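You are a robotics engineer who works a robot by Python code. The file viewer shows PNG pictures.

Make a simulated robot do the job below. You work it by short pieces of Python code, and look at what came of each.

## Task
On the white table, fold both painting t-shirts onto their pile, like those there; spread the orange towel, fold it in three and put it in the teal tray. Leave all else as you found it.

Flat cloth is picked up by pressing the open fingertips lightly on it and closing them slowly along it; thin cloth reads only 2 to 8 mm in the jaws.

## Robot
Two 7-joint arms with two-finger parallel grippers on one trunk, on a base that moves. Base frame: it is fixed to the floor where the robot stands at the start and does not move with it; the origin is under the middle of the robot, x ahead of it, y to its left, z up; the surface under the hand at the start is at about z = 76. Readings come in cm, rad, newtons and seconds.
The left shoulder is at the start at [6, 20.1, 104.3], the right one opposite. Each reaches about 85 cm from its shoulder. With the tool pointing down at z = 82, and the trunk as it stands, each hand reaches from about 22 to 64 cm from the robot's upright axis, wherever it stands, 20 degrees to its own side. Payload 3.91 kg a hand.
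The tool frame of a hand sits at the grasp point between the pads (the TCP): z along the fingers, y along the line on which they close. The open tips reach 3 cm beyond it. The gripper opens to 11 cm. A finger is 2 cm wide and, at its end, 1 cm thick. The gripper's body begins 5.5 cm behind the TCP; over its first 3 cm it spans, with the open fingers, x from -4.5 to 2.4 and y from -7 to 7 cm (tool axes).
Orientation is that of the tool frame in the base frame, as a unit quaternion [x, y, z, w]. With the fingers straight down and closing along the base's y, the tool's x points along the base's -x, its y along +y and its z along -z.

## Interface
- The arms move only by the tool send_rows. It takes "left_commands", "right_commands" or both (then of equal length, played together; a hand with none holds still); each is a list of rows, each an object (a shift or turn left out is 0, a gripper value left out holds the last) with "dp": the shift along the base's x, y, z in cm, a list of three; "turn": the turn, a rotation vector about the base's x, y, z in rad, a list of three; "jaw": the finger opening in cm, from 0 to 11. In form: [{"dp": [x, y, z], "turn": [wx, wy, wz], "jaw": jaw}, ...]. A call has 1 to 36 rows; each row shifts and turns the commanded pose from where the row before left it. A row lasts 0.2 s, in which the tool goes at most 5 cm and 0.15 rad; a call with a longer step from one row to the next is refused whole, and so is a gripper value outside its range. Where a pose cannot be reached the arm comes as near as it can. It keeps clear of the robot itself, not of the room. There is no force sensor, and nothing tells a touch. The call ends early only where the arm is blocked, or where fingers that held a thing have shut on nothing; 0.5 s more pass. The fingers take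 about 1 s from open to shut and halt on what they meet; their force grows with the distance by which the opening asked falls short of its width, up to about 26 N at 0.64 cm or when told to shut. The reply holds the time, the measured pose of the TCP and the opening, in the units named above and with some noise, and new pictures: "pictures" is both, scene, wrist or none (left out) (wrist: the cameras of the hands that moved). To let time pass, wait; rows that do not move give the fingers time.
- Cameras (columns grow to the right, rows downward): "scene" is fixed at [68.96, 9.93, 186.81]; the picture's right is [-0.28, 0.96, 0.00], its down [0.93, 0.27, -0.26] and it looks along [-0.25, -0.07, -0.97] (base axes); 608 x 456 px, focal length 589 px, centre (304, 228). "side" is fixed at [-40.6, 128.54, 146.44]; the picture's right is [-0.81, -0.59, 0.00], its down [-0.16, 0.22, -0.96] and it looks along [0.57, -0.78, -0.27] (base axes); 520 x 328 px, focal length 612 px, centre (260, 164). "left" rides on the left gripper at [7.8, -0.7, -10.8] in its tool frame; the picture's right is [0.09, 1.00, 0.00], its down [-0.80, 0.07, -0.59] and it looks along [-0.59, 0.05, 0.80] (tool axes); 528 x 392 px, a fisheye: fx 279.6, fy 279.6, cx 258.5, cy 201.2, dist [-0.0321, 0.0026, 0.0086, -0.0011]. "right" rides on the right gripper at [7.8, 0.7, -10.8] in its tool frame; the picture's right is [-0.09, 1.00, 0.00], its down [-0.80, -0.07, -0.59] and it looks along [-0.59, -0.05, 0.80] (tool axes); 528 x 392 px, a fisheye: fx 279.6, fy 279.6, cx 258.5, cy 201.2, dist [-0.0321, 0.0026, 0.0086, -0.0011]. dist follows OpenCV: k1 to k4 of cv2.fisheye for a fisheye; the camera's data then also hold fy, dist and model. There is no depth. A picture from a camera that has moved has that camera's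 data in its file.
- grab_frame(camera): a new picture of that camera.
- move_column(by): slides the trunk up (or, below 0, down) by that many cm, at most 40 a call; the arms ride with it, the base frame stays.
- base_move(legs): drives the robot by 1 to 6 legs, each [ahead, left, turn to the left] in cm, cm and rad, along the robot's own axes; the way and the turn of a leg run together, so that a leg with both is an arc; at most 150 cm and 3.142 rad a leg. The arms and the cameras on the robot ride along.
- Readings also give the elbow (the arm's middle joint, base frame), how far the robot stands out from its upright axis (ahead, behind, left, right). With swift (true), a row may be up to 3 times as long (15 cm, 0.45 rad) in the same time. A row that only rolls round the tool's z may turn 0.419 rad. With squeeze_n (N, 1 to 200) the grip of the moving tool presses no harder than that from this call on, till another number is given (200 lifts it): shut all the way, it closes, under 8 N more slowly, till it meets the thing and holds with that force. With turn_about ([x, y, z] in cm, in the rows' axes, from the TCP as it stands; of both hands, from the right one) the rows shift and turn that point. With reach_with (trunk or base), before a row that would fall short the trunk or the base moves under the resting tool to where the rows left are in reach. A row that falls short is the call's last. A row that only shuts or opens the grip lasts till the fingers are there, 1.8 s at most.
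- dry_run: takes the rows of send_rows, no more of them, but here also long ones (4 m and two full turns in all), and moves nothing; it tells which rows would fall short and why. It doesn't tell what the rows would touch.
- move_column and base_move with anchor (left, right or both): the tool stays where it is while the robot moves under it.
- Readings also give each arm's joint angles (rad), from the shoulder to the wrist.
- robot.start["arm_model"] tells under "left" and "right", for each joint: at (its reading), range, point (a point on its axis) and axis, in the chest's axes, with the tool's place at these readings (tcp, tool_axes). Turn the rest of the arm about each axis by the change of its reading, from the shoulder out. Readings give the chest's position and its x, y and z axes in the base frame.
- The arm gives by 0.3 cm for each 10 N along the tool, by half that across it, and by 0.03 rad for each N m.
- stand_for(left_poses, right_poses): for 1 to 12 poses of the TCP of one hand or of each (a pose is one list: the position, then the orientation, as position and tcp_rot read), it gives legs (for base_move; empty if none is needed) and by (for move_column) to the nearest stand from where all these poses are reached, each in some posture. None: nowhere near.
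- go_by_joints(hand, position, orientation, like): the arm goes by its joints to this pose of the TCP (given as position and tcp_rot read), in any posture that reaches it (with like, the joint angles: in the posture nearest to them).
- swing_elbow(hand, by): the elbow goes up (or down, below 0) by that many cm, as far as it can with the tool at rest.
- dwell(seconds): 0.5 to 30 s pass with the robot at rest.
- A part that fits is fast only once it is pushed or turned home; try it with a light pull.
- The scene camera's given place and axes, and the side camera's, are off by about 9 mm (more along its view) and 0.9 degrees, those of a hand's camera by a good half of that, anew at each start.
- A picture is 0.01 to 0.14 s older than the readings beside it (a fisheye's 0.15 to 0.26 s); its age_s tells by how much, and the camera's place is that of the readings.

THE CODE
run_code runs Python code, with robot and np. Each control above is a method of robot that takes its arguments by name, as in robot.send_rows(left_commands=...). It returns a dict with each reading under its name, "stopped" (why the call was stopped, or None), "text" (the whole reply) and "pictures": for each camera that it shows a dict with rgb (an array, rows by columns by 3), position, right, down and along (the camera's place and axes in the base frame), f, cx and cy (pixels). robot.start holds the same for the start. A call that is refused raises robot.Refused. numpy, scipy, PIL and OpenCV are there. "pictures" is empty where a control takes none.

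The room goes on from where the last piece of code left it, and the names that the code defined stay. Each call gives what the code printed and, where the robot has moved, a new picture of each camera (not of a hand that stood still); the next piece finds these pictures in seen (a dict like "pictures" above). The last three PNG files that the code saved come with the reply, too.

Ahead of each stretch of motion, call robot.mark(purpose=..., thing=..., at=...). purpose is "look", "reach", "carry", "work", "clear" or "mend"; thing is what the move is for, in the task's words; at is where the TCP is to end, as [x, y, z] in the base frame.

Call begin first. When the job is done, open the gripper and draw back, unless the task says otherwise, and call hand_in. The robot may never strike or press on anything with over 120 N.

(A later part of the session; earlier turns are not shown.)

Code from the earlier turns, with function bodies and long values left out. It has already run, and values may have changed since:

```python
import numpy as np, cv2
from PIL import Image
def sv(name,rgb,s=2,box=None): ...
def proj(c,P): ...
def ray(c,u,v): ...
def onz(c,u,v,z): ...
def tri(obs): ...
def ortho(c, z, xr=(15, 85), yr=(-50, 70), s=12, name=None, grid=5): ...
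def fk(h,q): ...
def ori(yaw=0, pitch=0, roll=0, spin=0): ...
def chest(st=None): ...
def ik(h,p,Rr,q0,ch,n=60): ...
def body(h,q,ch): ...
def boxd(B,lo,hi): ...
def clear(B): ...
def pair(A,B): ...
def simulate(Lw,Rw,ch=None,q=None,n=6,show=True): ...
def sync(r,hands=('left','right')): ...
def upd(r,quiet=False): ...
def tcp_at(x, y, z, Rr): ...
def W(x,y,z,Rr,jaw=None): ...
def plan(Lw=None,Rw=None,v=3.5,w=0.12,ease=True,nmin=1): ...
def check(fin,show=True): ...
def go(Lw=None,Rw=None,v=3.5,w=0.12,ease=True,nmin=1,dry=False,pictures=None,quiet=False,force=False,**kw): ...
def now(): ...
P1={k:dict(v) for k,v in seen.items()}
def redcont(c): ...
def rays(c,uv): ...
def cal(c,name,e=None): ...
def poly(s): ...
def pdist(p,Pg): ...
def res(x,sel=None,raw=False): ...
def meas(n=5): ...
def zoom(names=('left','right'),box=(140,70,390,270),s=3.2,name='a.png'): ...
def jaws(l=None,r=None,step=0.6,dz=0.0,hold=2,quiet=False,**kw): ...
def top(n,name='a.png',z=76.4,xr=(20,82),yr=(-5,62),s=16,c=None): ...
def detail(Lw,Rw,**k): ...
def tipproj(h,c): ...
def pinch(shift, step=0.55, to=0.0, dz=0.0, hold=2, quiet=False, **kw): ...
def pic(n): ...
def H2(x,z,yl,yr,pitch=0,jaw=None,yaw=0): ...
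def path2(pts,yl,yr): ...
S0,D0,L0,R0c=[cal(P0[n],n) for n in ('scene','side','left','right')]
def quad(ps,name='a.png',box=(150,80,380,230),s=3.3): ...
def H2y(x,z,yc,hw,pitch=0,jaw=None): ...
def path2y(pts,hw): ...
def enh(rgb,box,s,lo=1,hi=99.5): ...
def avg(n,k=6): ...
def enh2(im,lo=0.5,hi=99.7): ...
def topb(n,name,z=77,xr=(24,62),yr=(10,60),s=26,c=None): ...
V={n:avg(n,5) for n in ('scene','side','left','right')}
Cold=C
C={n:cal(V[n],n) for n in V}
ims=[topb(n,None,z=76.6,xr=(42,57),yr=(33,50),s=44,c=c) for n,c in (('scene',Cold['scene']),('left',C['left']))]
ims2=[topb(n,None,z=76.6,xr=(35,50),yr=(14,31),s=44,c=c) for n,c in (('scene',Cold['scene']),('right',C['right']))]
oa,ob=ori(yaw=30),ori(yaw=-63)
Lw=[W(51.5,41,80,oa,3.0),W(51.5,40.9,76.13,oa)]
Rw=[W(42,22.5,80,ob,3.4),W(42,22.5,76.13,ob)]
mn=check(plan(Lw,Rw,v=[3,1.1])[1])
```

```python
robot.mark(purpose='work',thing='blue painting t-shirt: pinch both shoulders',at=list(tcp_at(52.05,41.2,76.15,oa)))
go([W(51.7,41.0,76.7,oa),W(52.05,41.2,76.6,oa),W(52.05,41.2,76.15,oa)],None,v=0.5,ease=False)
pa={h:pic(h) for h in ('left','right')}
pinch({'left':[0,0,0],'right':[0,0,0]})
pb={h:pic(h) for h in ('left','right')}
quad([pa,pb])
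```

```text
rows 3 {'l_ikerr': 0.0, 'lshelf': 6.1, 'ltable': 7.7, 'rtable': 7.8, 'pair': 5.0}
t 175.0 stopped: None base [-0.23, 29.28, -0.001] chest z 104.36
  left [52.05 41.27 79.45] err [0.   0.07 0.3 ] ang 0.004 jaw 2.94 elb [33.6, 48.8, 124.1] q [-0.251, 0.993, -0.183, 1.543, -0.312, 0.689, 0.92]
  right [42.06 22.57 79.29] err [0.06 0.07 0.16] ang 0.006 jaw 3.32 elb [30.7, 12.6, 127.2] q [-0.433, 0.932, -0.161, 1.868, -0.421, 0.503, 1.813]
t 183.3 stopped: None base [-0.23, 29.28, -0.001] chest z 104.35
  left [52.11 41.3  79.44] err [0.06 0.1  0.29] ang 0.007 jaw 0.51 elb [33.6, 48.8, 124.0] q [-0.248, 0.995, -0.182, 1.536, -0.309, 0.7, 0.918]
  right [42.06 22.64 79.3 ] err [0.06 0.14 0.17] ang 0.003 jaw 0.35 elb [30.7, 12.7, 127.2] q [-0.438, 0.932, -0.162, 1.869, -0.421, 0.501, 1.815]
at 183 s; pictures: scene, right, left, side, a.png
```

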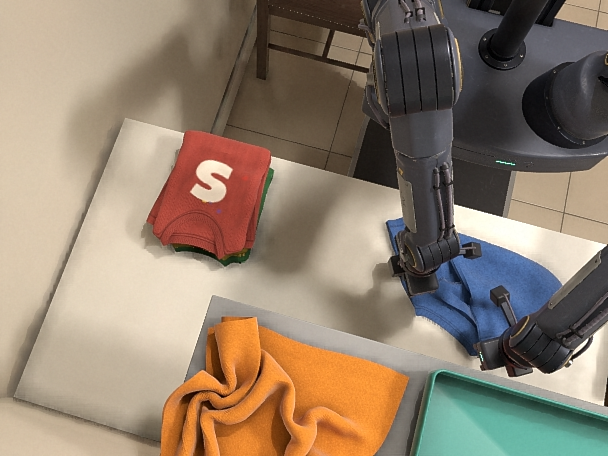

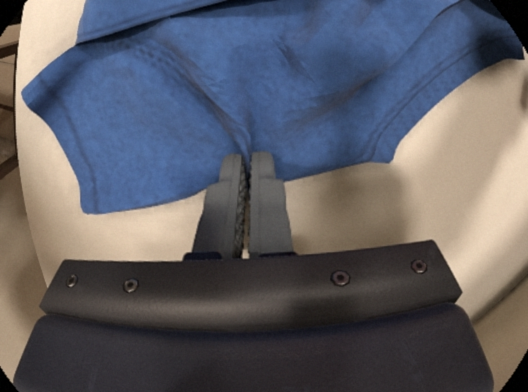

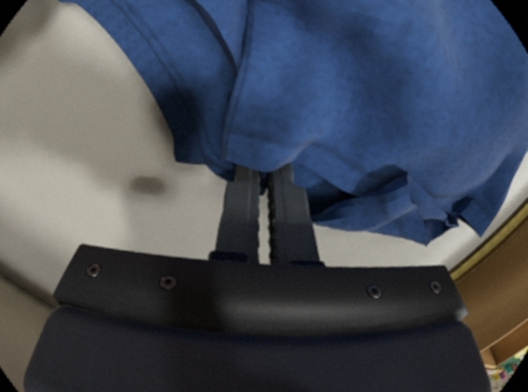

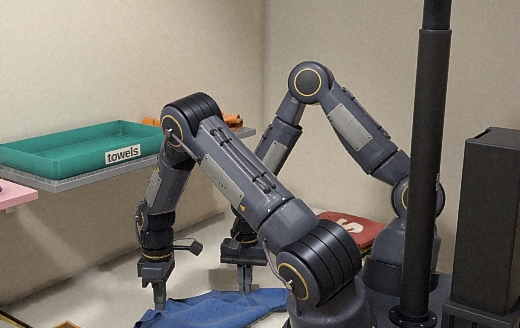

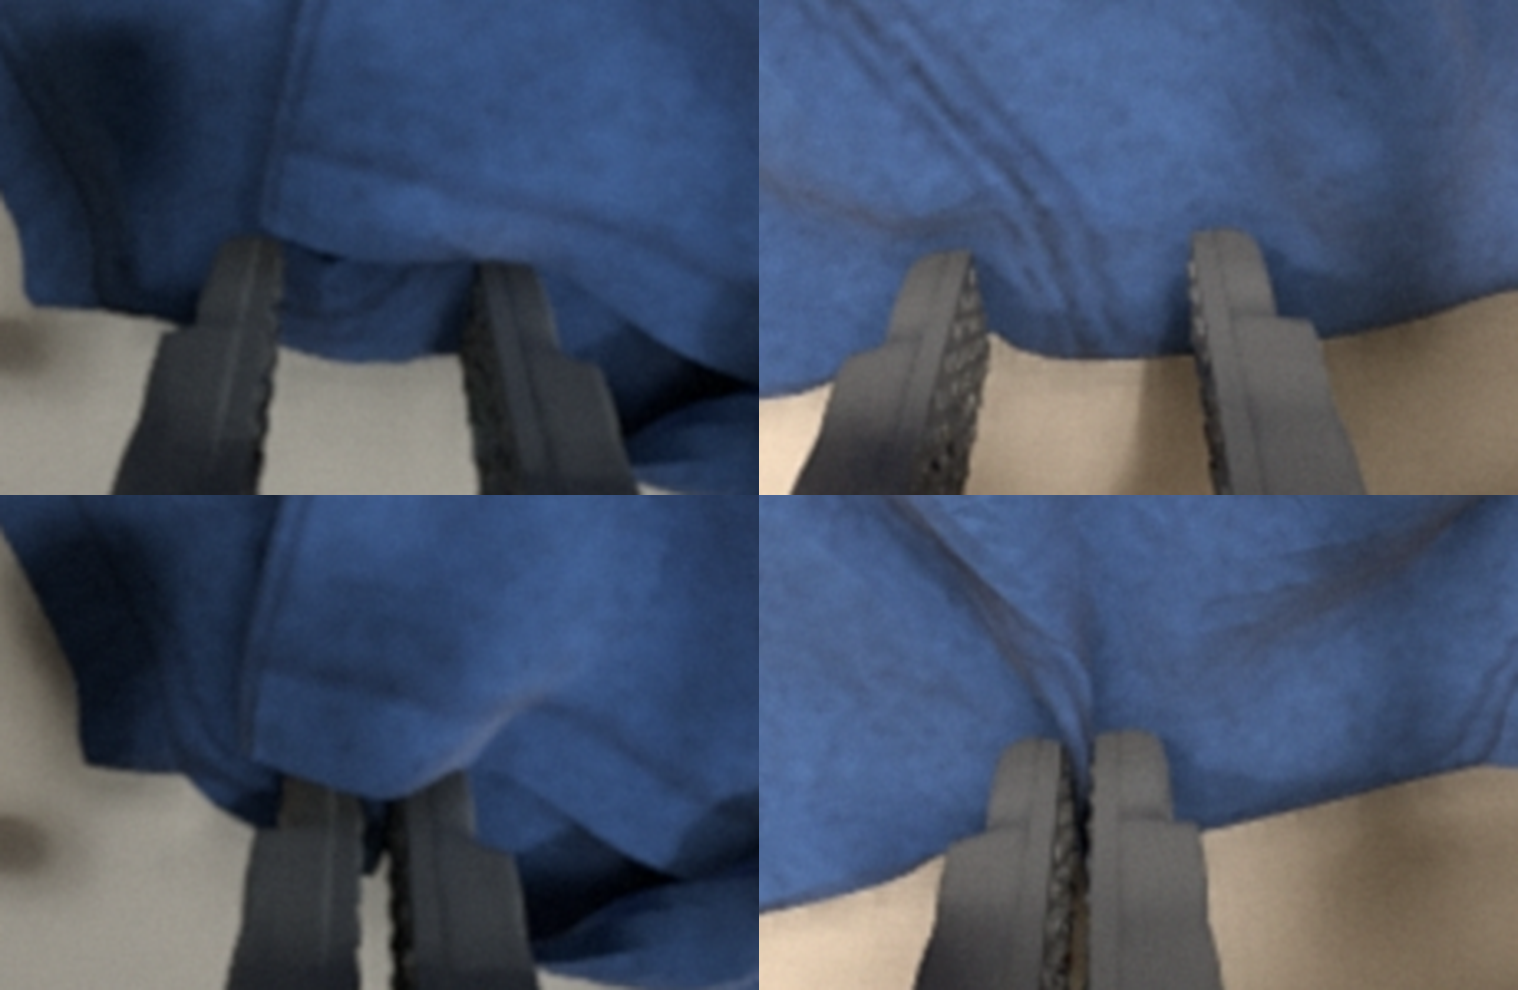

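```python
Lw=[W(50.5,41.4,83,ori(yaw=24,pitch=5)),W(46.5,41.2,100,ori(yaw=12,pitch=22)),W(42,40.6,127,ori(yaw=0,pitch=45))]
Rw=[W(42,21.9,83,ori(yaw=-55,pitch=5)),W(42,20.3,100,ori(yaw=-28,pitch=22)),W(42,19.2,126.3,ori(yaw=0,pitch=45))]
go(Lw,Rw,v=3.6,dry=True)
robot.mark(purpose='work',thing='blue painting t-shirt: hold it up by the shoulders to spread it',at=list(Rw[-1][0]))
go(Lw,Rw,v=3.6); now()
```

```text
rows 16 {'l_ikerr': 0.0, 'lshelf': 5.3, 'ltable': 9.1, 'r_ikerr': 0.0, 'rtable': 9.1, 'pair': 4.8}
dry: every row is in reach
rows 16 {'l_ikerr': 0.0, 'lshelf': 5.3, 'ltable': 9.1, 'r_ikerr': 0.0, 'rtable': 9.1, 'pair': 4.8}
t 187.0 stopped: None base [-0.23, 29.28, -0.001] chest z 104.32
  left [ 40.55  40.66 129.78] err [-0.04  0.06 -0.05] ang 0.006 jaw 0.51 elb [4.9, 62.1, 135.5] q [-0.895, -0.058, -0.065, 1.597, -0.799, 1.288, 0.787]
  right [ 40.6   19.32 129.14] err [0.01 0.12 0.01] ang 0.006 jaw 0.35 elb [5.7, -3.1, 136.0] q [-0.84, -0.014, 0.024, 1.599, -0.806, 1.281, 0.848]
{'left': {'shelf': np.float64(29.3), 'table': np.float64(23.1), 'wall': np.float64(75.2)}, 'right': {'shelf': np.float64(29.1), 'table': np.float64(23.0), 'wall': np.float64(33.5)}} pair 6.4
at 187 s; pictures: scene, right, left, side
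```

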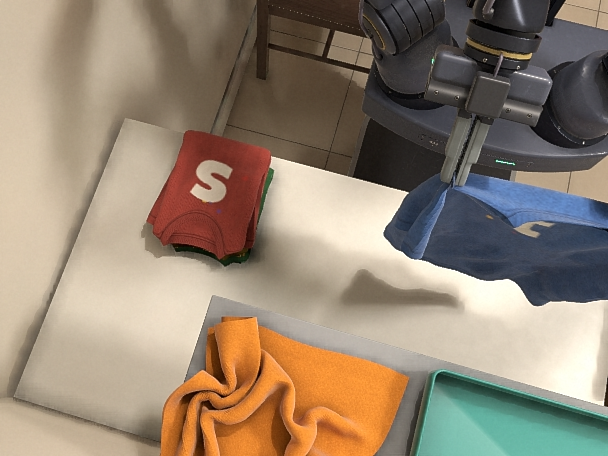

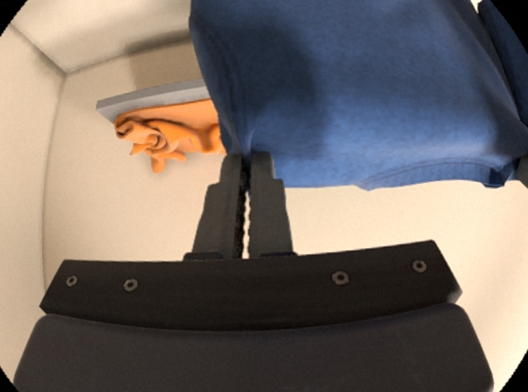

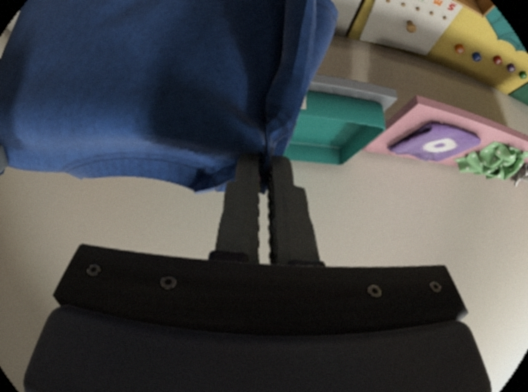

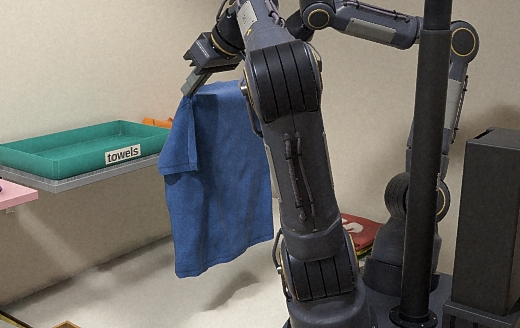

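```python
V={n:avg(n,4) for n in ('scene','side','left','right')}; C={n:cal(V[n],n) for n in V}
sv('a.png',enh2(V['side']['rgb']),5,(140,50,310,300)); sv('b.png',V['scene']['rgb'],5,(370,150,608,320))
d=ray(C['side'],176,277); print(C['side']['position']+d*(42-C['side']['position'][0])/d[0])
d=ray(C['side'],273,239); print(C['side']['position']+d*(42-C['side']['position'][0])/d[0])
```

```text
[42.         45.65966673 89.92437619]
[42.         10.88785357 86.9383121 ]
at 189 s; pictures: a.png, b.png
```

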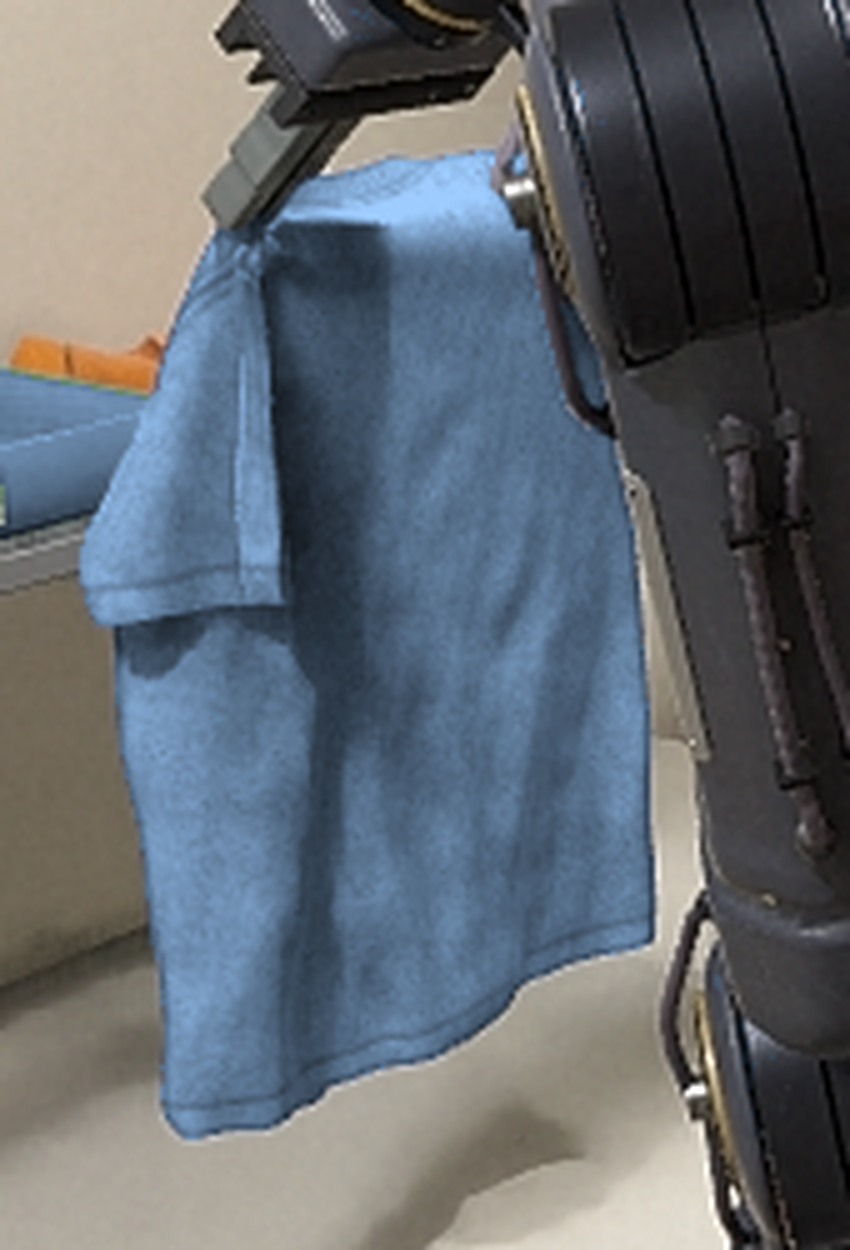

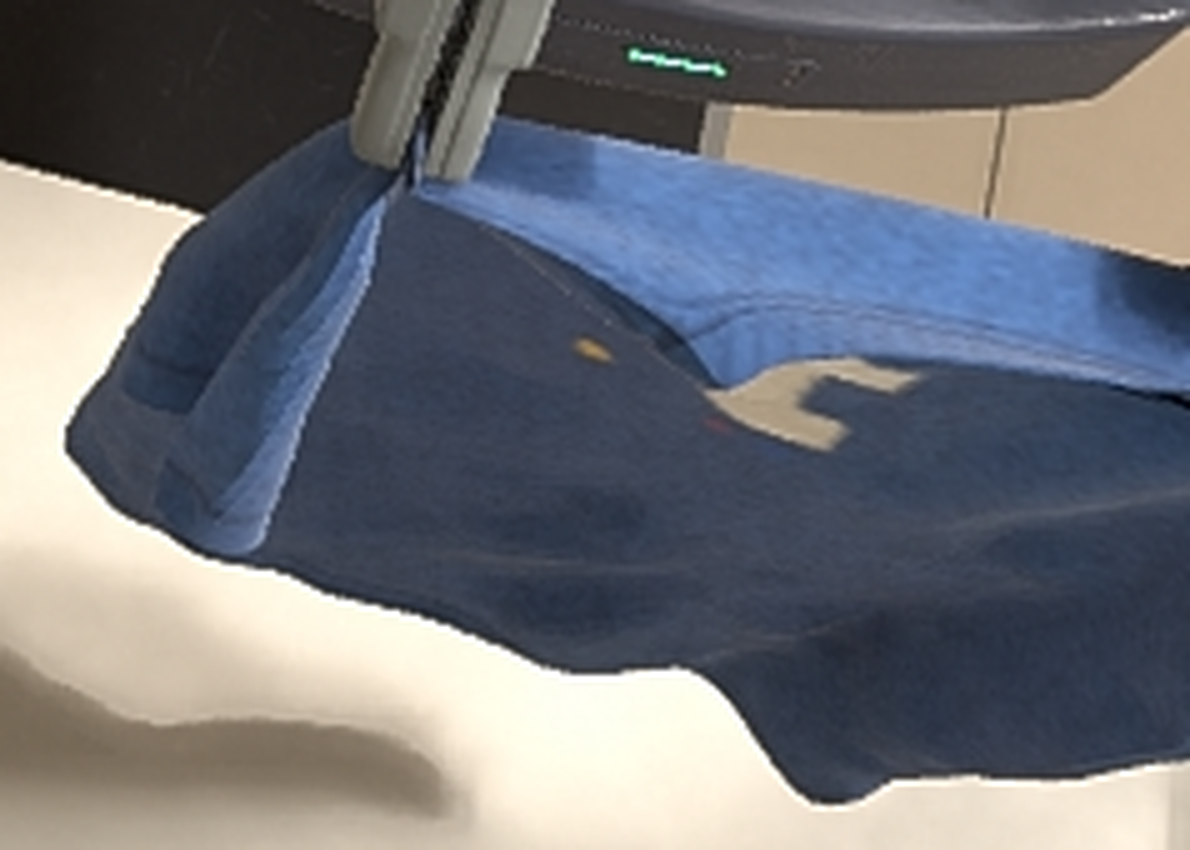

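```python
def HH(x,z,p,yl=40.6,yr=19.2,dz=0.0): return W(x,yl,z+dz,ori(pitch=p)),W(x,yr,z,ori(pitch=p))
A=[HH(30,123,32,dz=.6),HH(25.5,117,25,dz=.6),HH(26,111.5,25,dz=.6),HH(36,108,33,dz=.6),HH(50,99,42,dz=.5),HH(61.5,86.5,40,dz=.3),HH(66.5,79,35)]
Lw=[a[0] for a in A]; Rw=[a[1] for a in A]
go(Lw,Rw,v=3.3,dry=True)
robot.mark(purpose='work',thing='blue painting t-shirt: lay it flat, face down',at=list(Rw[-1][0]))
go(Lw,Rw,v=3.3); now()
```

```text
rows 26 {'l_ikerr': 0.0, 'lshelf': 5.6, 'ltable': 8.5, 'r_ikerr': 0.0, 'rshelf': 5.7, 'rtable': 8.5, 'pair': 6.4}
dry: every row is in reach
rows 26 {'l_ikerr': 0.0, 'lshelf': 5.6, 'ltable': 8.5, 'r_ikerr': 0.0, 'rshelf': 5.7, 'rtable': 8.5, 'pair': 6.4}
t 194.6 stopped: None base [-0.24, 29.28, -0.001] chest z 104.31
  left [65.62 40.69 81.98] err [ 0.02  0.09 -0.05] ang 0.003 jaw 0.51 elb [34.5, 47.7, 122.6] q [-0.26, 1.052, -0.208, 1.457, -1.262, 0.236, 1.288]
  right [65.58 19.32 82.  ] err [-0.02  0.12 -0.03] ang 0.003 jaw 0.35 elb [34.6, 10.7, 122.3] q [-0.272, 1.072, -0.162, 1.44, -1.304, 0.283, 1.333]
{'left': {'shelf': np.float64(5.6), 'table': np.float64(8.6), 'wall': np.float64(75.2)}, 'right': {'shelf': np.float64(5.7), 'table': np.float64(8.5), 'wall': np.float64(45.5)}} pair 6.4
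at 195 s; pictures: scene, right, left, side
```

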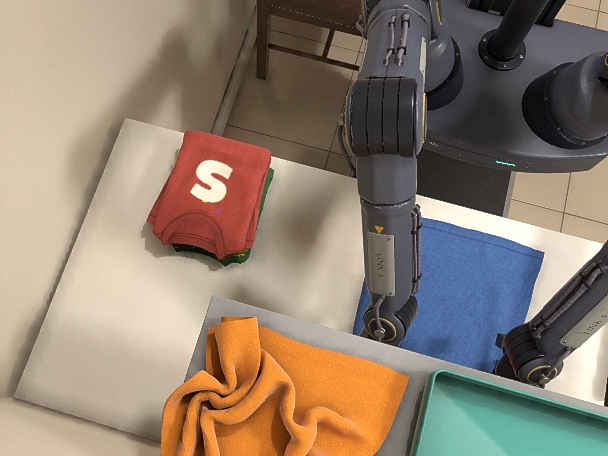

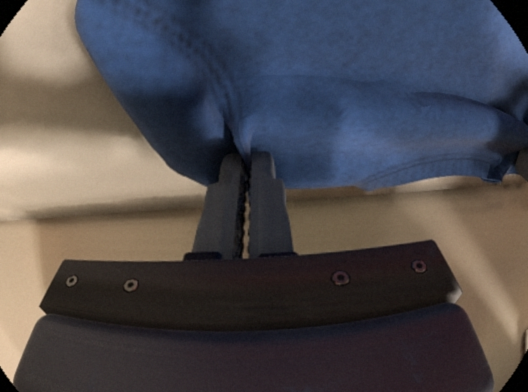

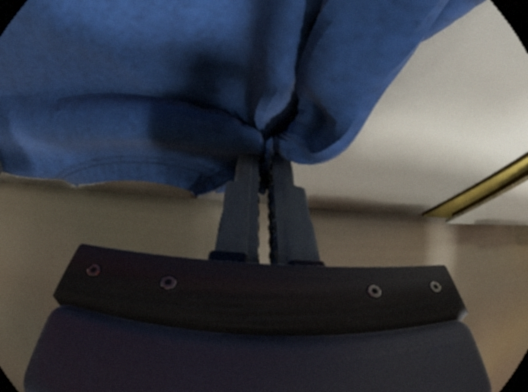

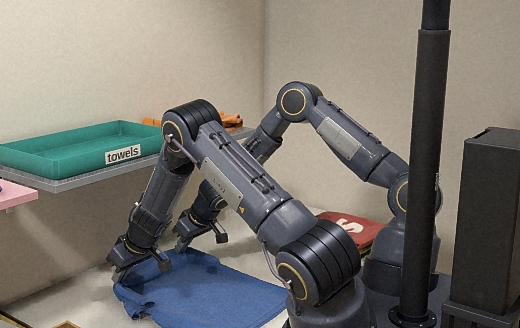

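```python
robot.mark(purpose='clear',thing='blue painting t-shirt: let go of the shoulders',at=list(tcp_at(56,14,88,ori(pitch=22))))
go([W(66.5,40.7,76.9,ori(pitch=33)),W(66.5,42.2,76.8,ori(pitch=33),3.2)],[W(66.5,19.1,76.7,ori(pitch=33)),W(66.5,17.6,76.6,ori(pitch=33),3.2)],v=[1.2,0.5],quiet=True)
go([W(65.5,42.6,81,ori(pitch=32)),W(61,46,90,ori(pitch=26))],[W(65.5,17.2,81,ori(pitch=32)),W(61,14,90,ori(pitch=26))],v=3); now()
V={n:avg(n,4) for n in ('scene','side','left','right')}; C={n:cal(V[n],n) for n in V}
a=topb('left',None,z=76.6,xr=(48,78),yr=(28,60),s=24); b=topb('right',None,z=76.6,xr=(48,78),yr=(0,32),s=24)
Image.fromarray(np.hstack([a,b])).save('a.png')
topb('scene','b.png',z=76.4,xr=(24,58),yr=(2,58),s=22); sv('c.png',enh2(V['side']['rgb']),6,(90,225,300,328))
```

```text
rows 7 {'l_ikerr': 0.0, 'lshelf': 0.9, 'ltable': 7.9, 'r_ikerr': 0.0, 'rshelf': 0.9, 'rtable': 7.7, 'pair': 9.7}
t 198.4 stopped: None base [-0.23, 29.28, -0.001] chest z 104.3
  left [60.61 46.14 93.03] err [ 0.03  0.14 -0.1 ] ang 0.004 jaw 3.16 elb [27.9, 58.0, 128.5] q [0.003, 0.702, 0.171, 1.574, -0.901, 0.611, 0.712]
  right [60.6  14.15 93.07] err [ 0.02  0.15 -0.06] ang 0.005 jaw 3.24 elb [28.5, 1.2, 128.4] q [-0.051, 0.728, 0.173, 1.56, -0.93, 0.641, 0.782]
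{'left': {'shelf': np.float64(0.9), 'table': np.float64(20.7), 'wall': np.float64(80.6)}, 'right': {'shelf': np.float64(0.9), 'table': np.float64(20.8), 'wall': np.float64(37.9)}} pair 17.0
at 198 s; pictures: scene, right, left, side, a.png, b.png, c.png
```

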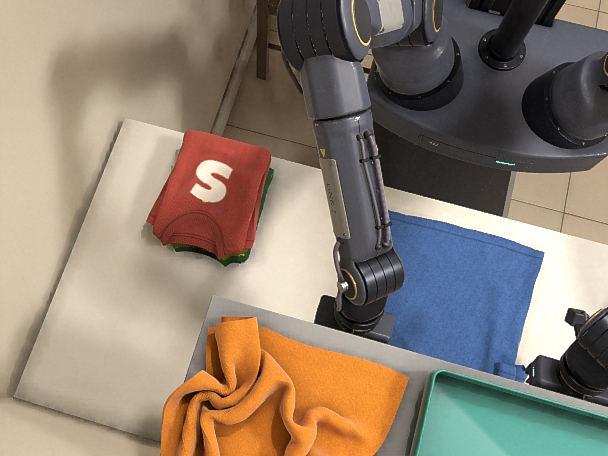

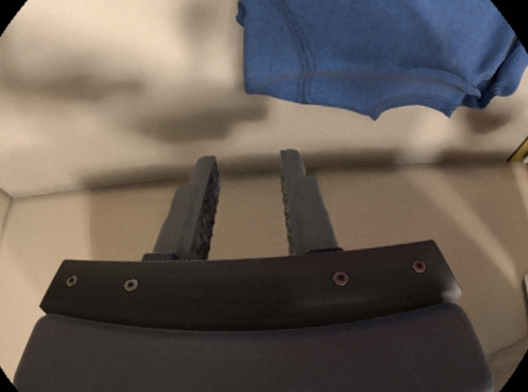

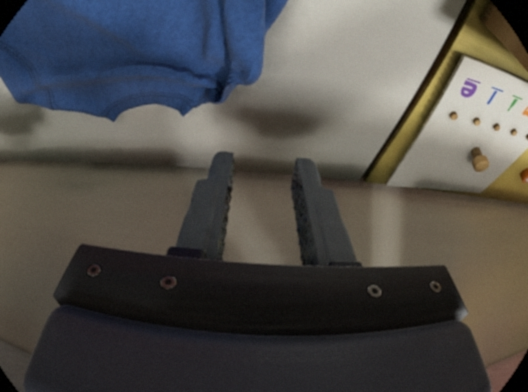

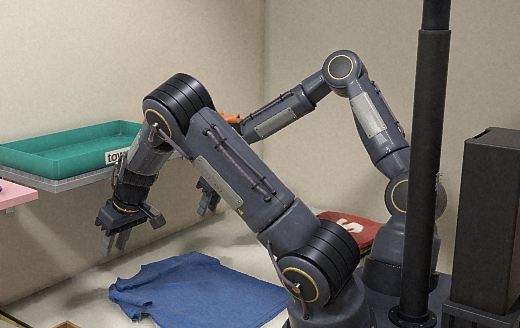

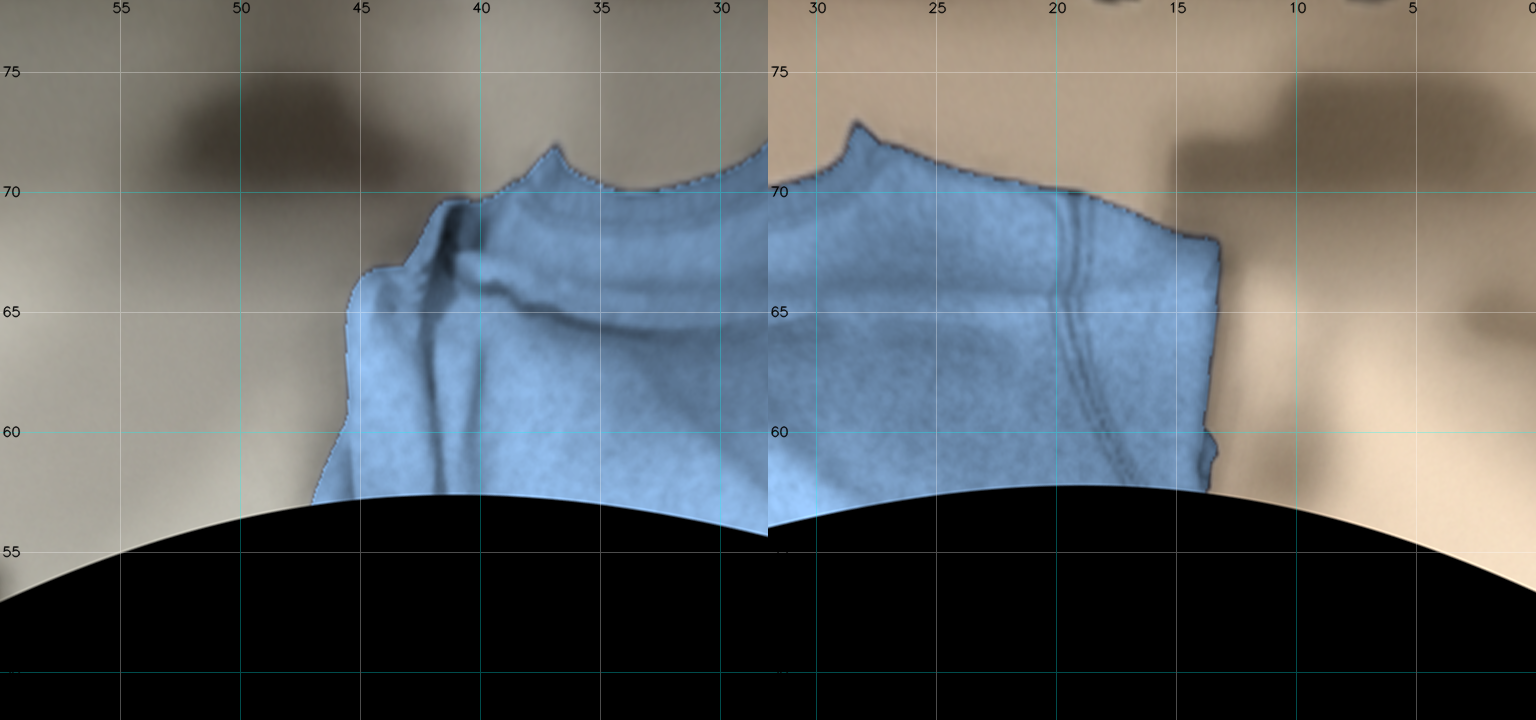

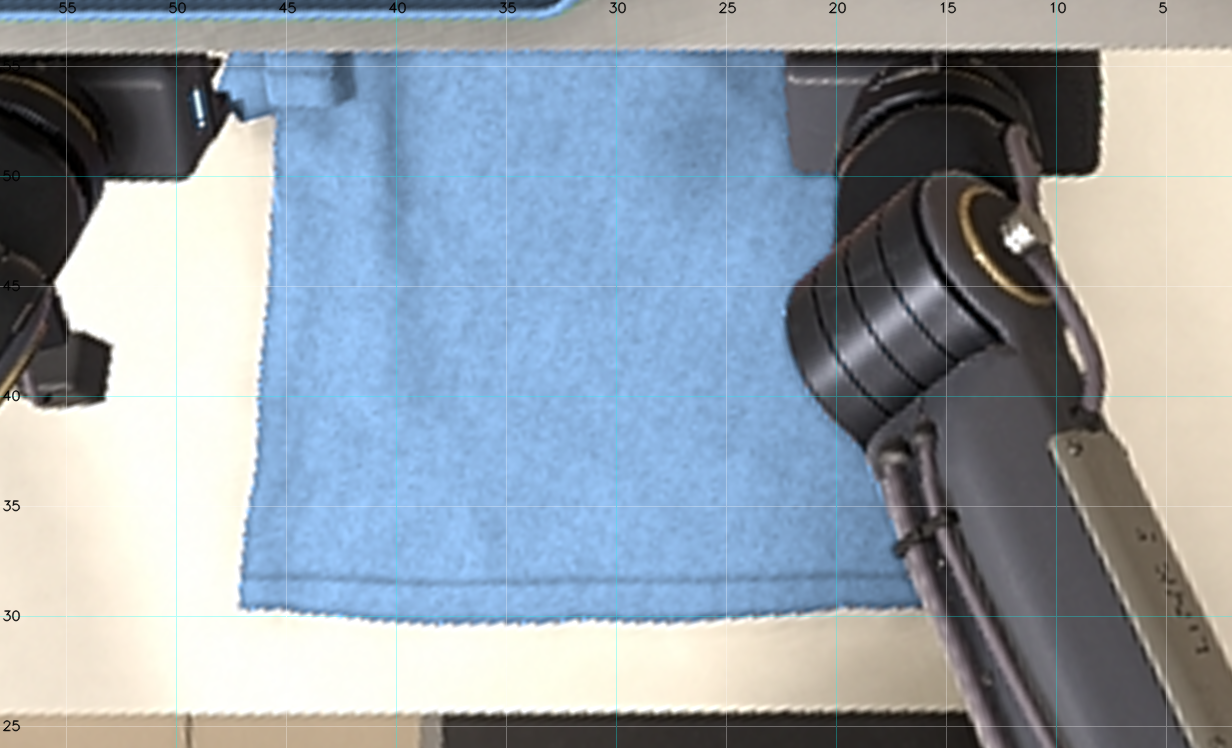

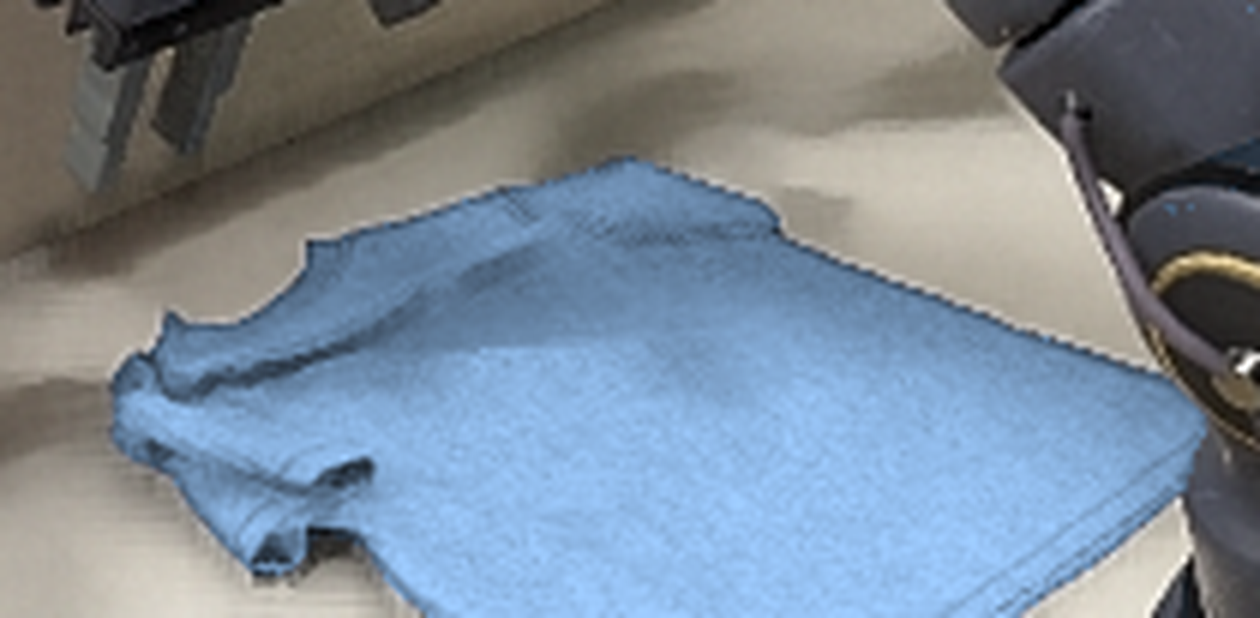

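```python
robot.mark(purpose='reach',thing='blue painting t-shirt: sleeves',at=[54,44,81])
go([W(53,45,86,ori(pitch=8),3.2)],[W(62,15,82,ori(pitch=28),3.4)],v=2.5); now()
Cold=C
V={n:avg(n,4) for n in ('scene','side','left','right')}; C={n:cal(V[n],n) for n in V}
sv('a.png',enh2(V['left']['rgb']),4.5,(100,20,430,270)); sv('b.png',enh2(V['right']['rgb']),4,(130,0,460,200))
a=topb('left',None,z=77,xr=(46,72),yr=(34,54),s=36); b=topb('scene',None,z=77,xr=(46,72),yr=(34,54),s=36,c=Cold['scene'])
Image.fromarray(np.hstack([a,b])).save('c.png')
```

```text
rows 5 {'l_ikerr': 0.0, 'lshelf': 1.3, 'r_ikerr': 0.0, 'rshelf': 1.4}
t 199.8 stopped: None base [-0.23, 29.28, -0.001] chest z 104.28
  left [53.42 45.1  88.98] err [-0.08  0.1  -0.12] ang 0.003 jaw 3.16 elb [28.8, 58.8, 127.4] q [0.054, 0.737, 0.255, 1.628, -0.752, 0.841, 0.632]
  right [61.47 15.14 85.12] err [-0.    0.14  0.  ] ang 0.003 jaw 3.24 elb [32.2, 4.1, 125.2] q [-0.105, 0.892, 0.03, 1.571, -1.126, 0.431, 1.019]
{'left': {'shelf': np.float64(4.1), 'table': np.float64(17.5), 'wall': np.float64(79.5)}, 'right': {'shelf': np.float64(4.3), 'table': np.float64(12.7), 'wall': np.float64(40.7)}} pair 15.8
at 200 s; pictures: scene, right, left, side, a.png, b.png, c.png
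```

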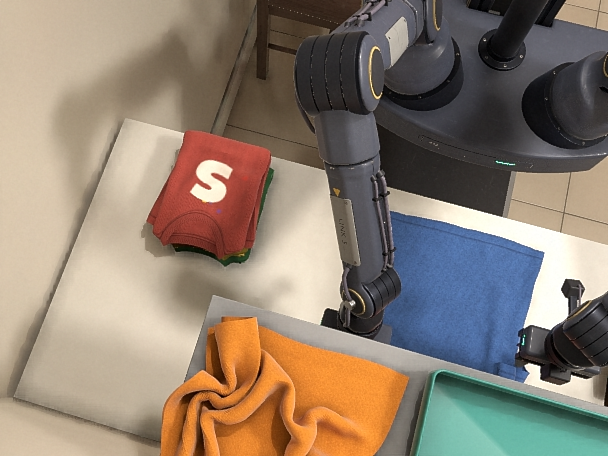

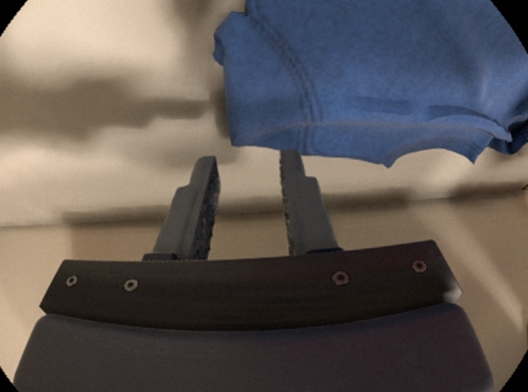

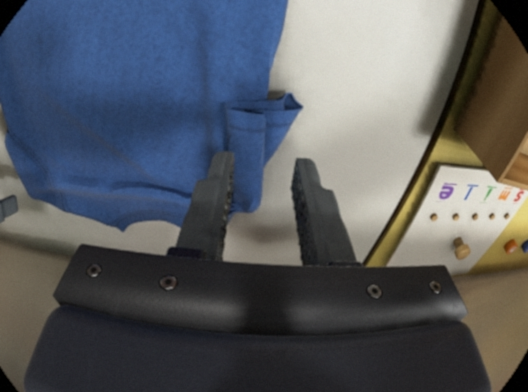

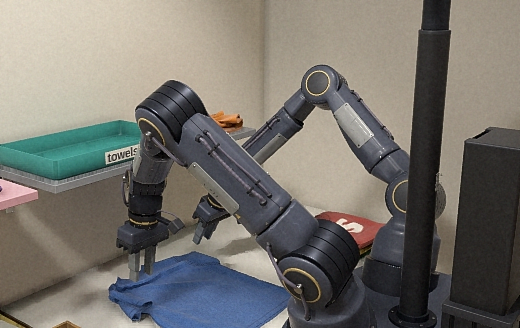

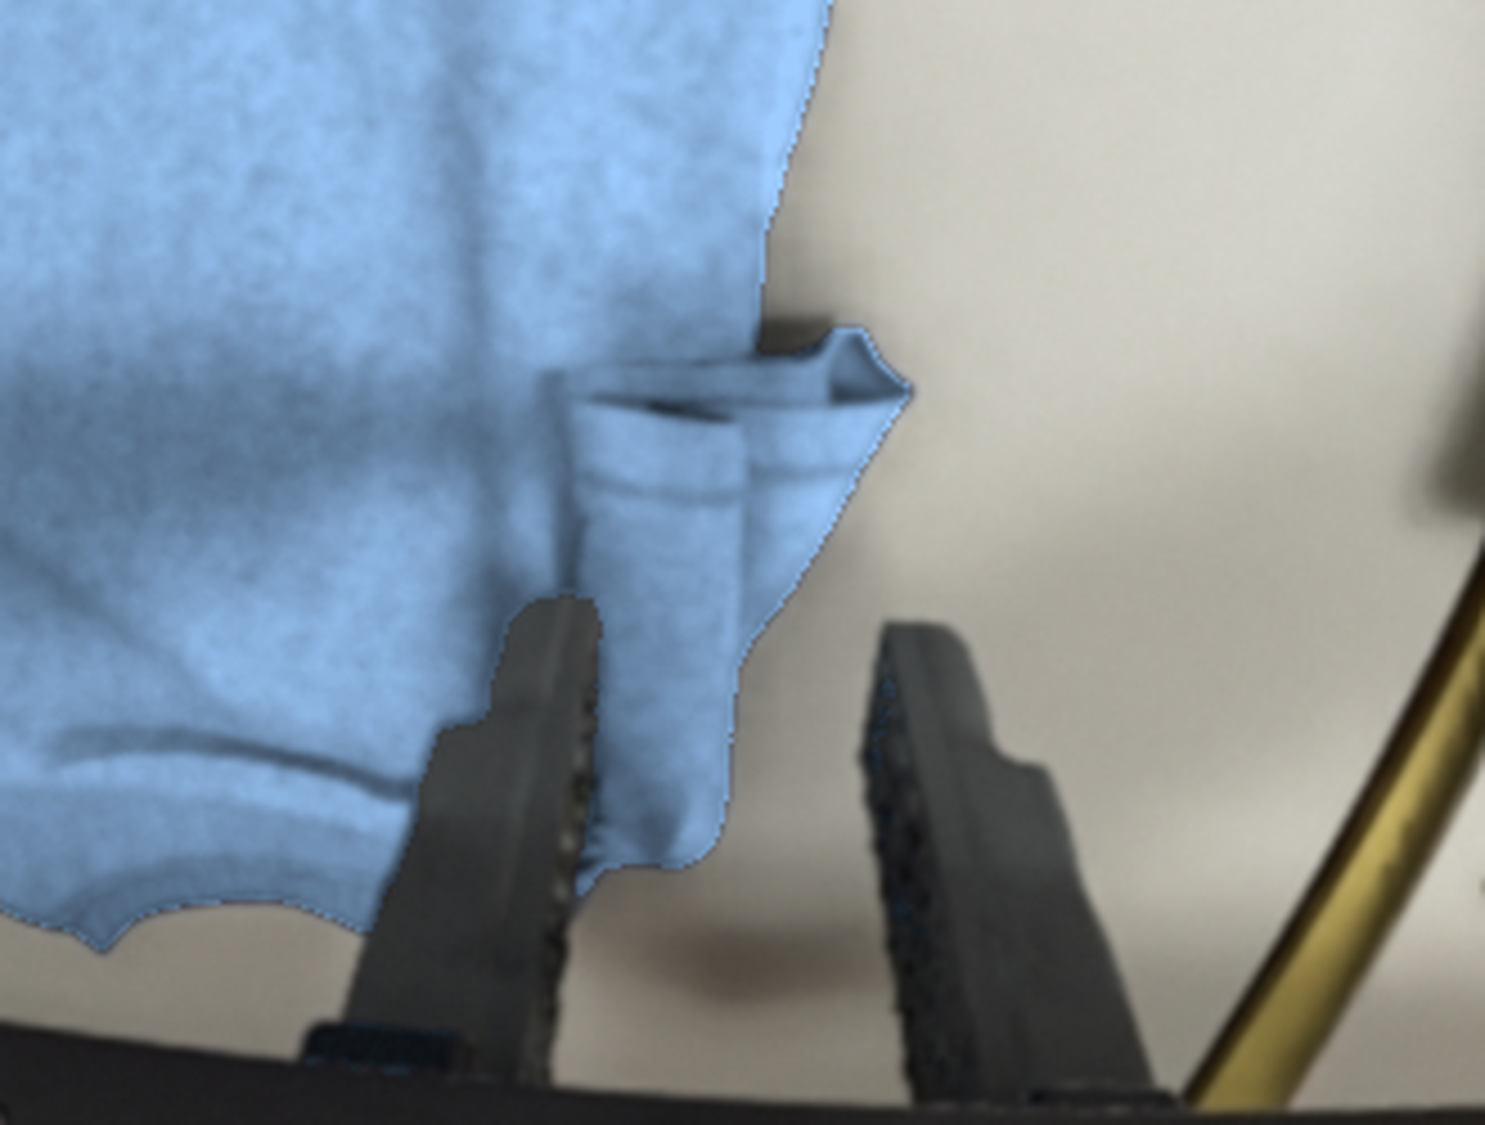

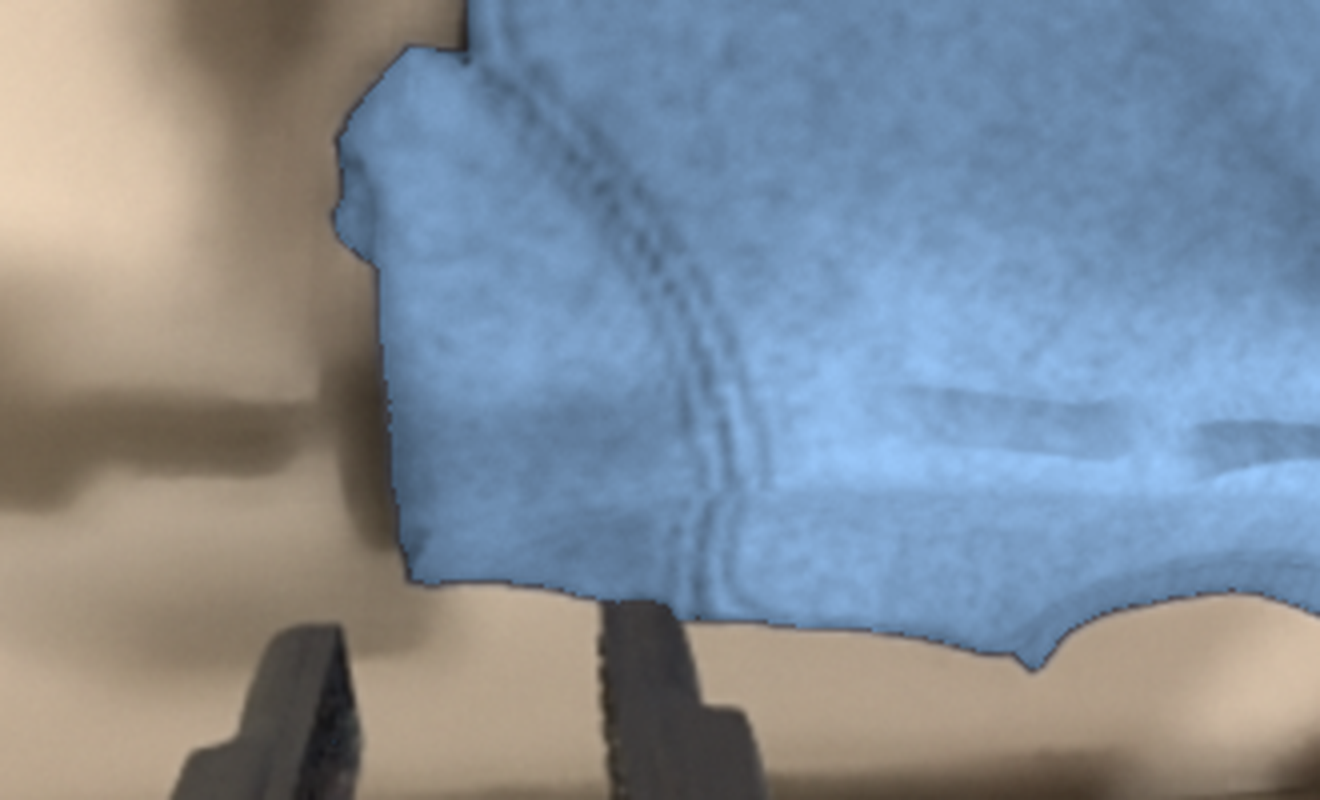

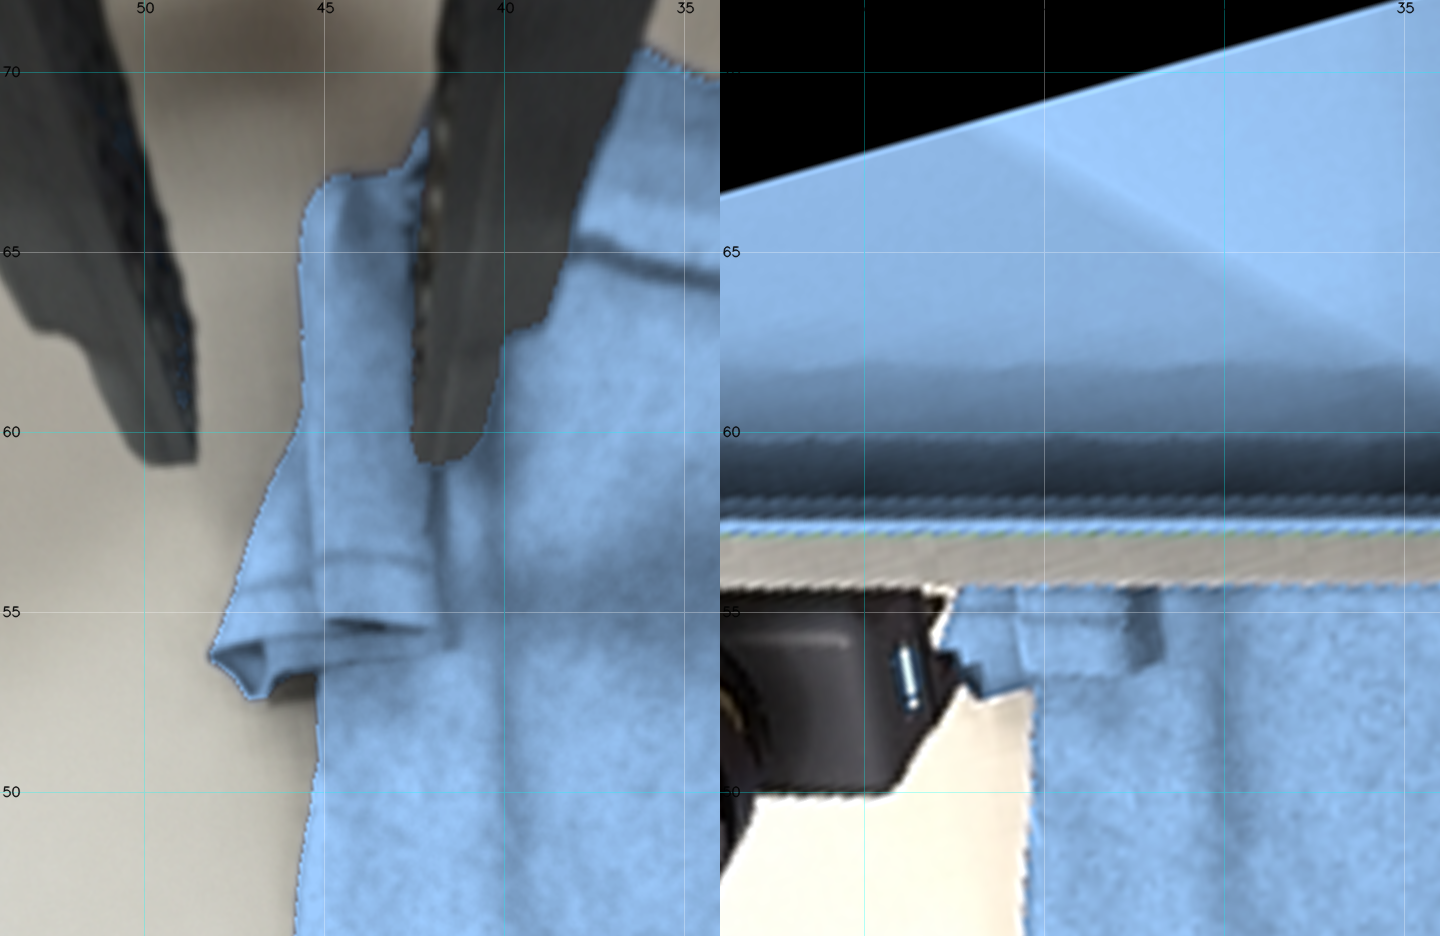

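```python
L1=cal(P1['left'],'left')
print('box',tri([(L0,460,73),(L1,333,33)]),tri([(L0,450,166),(L1,311,149)]))
print(onz(C['right'],226,100,76.9),onz(C['right'],232,144,76.9),onz(C['right'],247,15,76.3))
oa=ori(pitch=12); ob=ori(pitch=30)
robot.mark(purpose='work',thing='blue painting t-shirt: pinch both sleeves',at=list(tcp_at(54,43.6,77.8,oa)))
go([W(54,43.6,81,oa,4.0),W(54,43.6,77.8,oa)],[W(63.3,15.0,78.5,ob,3.6),W(63.5,15.0,76.28,ob)],v=[2.5,1.1])
pa={h:pic(h) for h in ('left','right')}
quad([pa])
```

```text
box (array([29.17, 65.66, 85.52]), [array([-0.2,  0.7]), array([ 0.1, -0.8])]) (array([47.36, 62.49, 95.69]), [array([-0.3,  3.1]), array([ 0.2, -3.8])])
[62.89206698 13.51527868 76.9       ] [67.82967951 13.1914242  76.9       ] [56.89942726 15.55249647 76.3       ]
rows 7 {'l_ikerr': 0.0, 'lshelf': 4.2, 'ltable': 9.2, 'r_ikerr': 0.0, 'rshelf': 4.6, 'rtable': 6.7}
t 201.6 stopped: None base [-0.24, 29.28, -0.001] chest z 104.28
  left [54.33 43.66 80.88] err [-0.02  0.06 -0.06] ang 0.005 jaw 3.94 elb [32.7, 55.9, 124.1] q [-0.012, 0.904, 0.112, 1.649, -0.906, 0.585, 0.805]
  right [62.93 15.18 79.53] err [0.06 0.18 0.15] ang 0.002 jaw 3.54 elb [34.8, 7.5, 122.0] q [-0.169, 1.042, -0.134, 1.513, -1.25, 0.264, 1.208]
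at 202 s; pictures: scene, right, left, side, a.png
```

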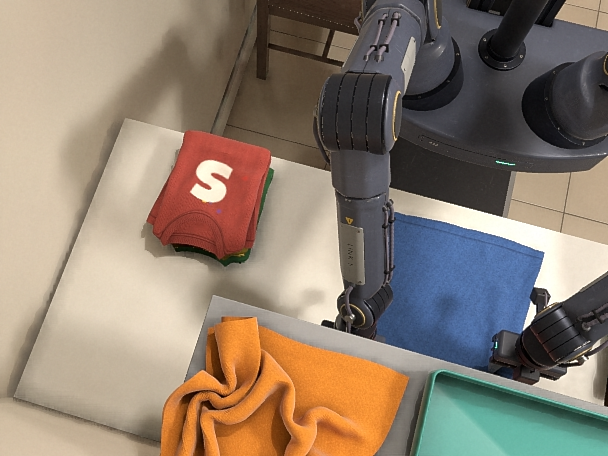

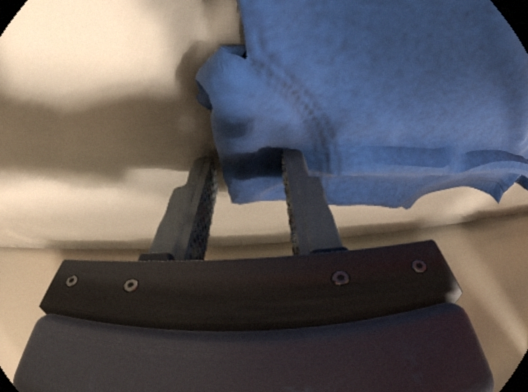

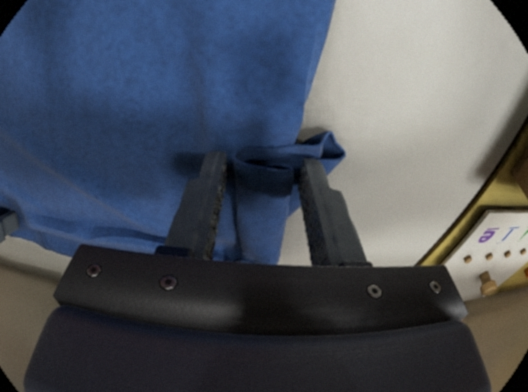

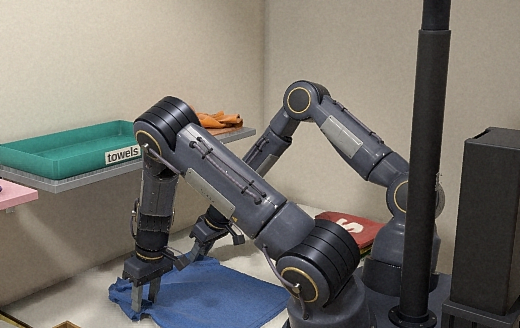

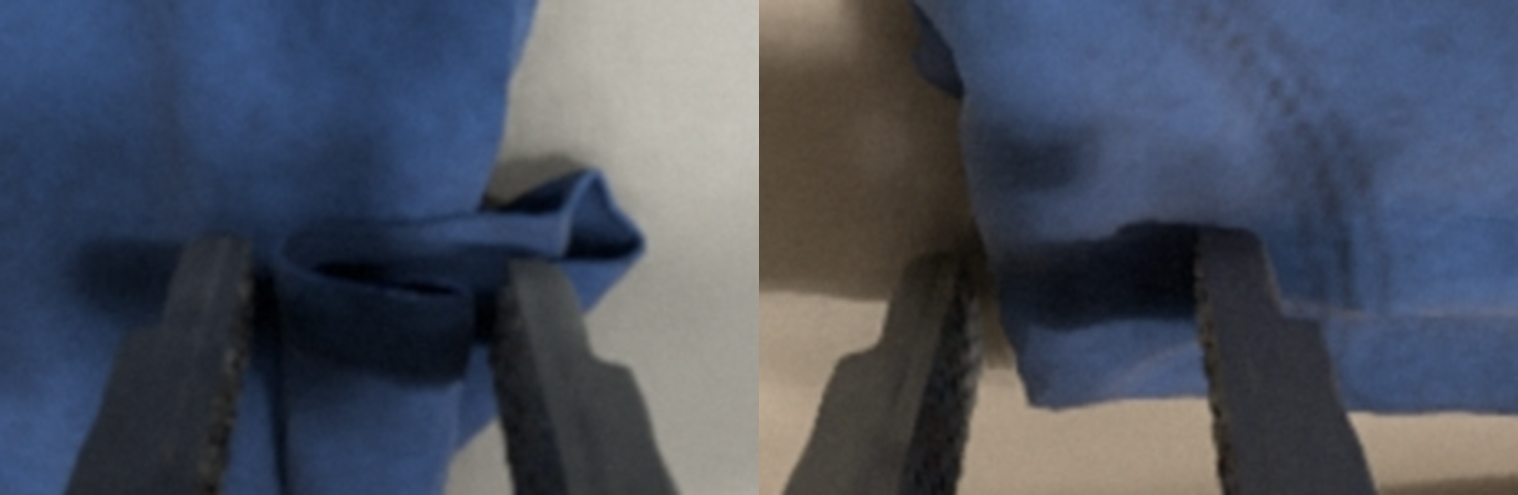

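```python
pinch({'left':[0,0,0],'right':[0,0.5,0]},step=0.7)
quad([{h:pic(h) for h in ('left','right')}])
```

```text
t 215.2 stopped: None base [-0.23, 29.28, -0.001] chest z 104.24
  left [54.33 43.72 80.92] err [-0.02  0.12 -0.02] ang 0.006 jaw 0.35 elb [32.7, 56.4, 123.8] q [0.009, 0.904, 0.14, 1.646, -0.92, 0.604, 0.81]
  right [62.96 15.53 79.55] err [0.09 0.03 0.17] ang 0.003 jaw 0.57 elb [34.8, 7.7, 122.0] q [-0.175, 1.044, -0.134, 1.51, -1.246, 0.265, 1.206]
at 215 s; pictures: scene, right, left, side, a.png
```

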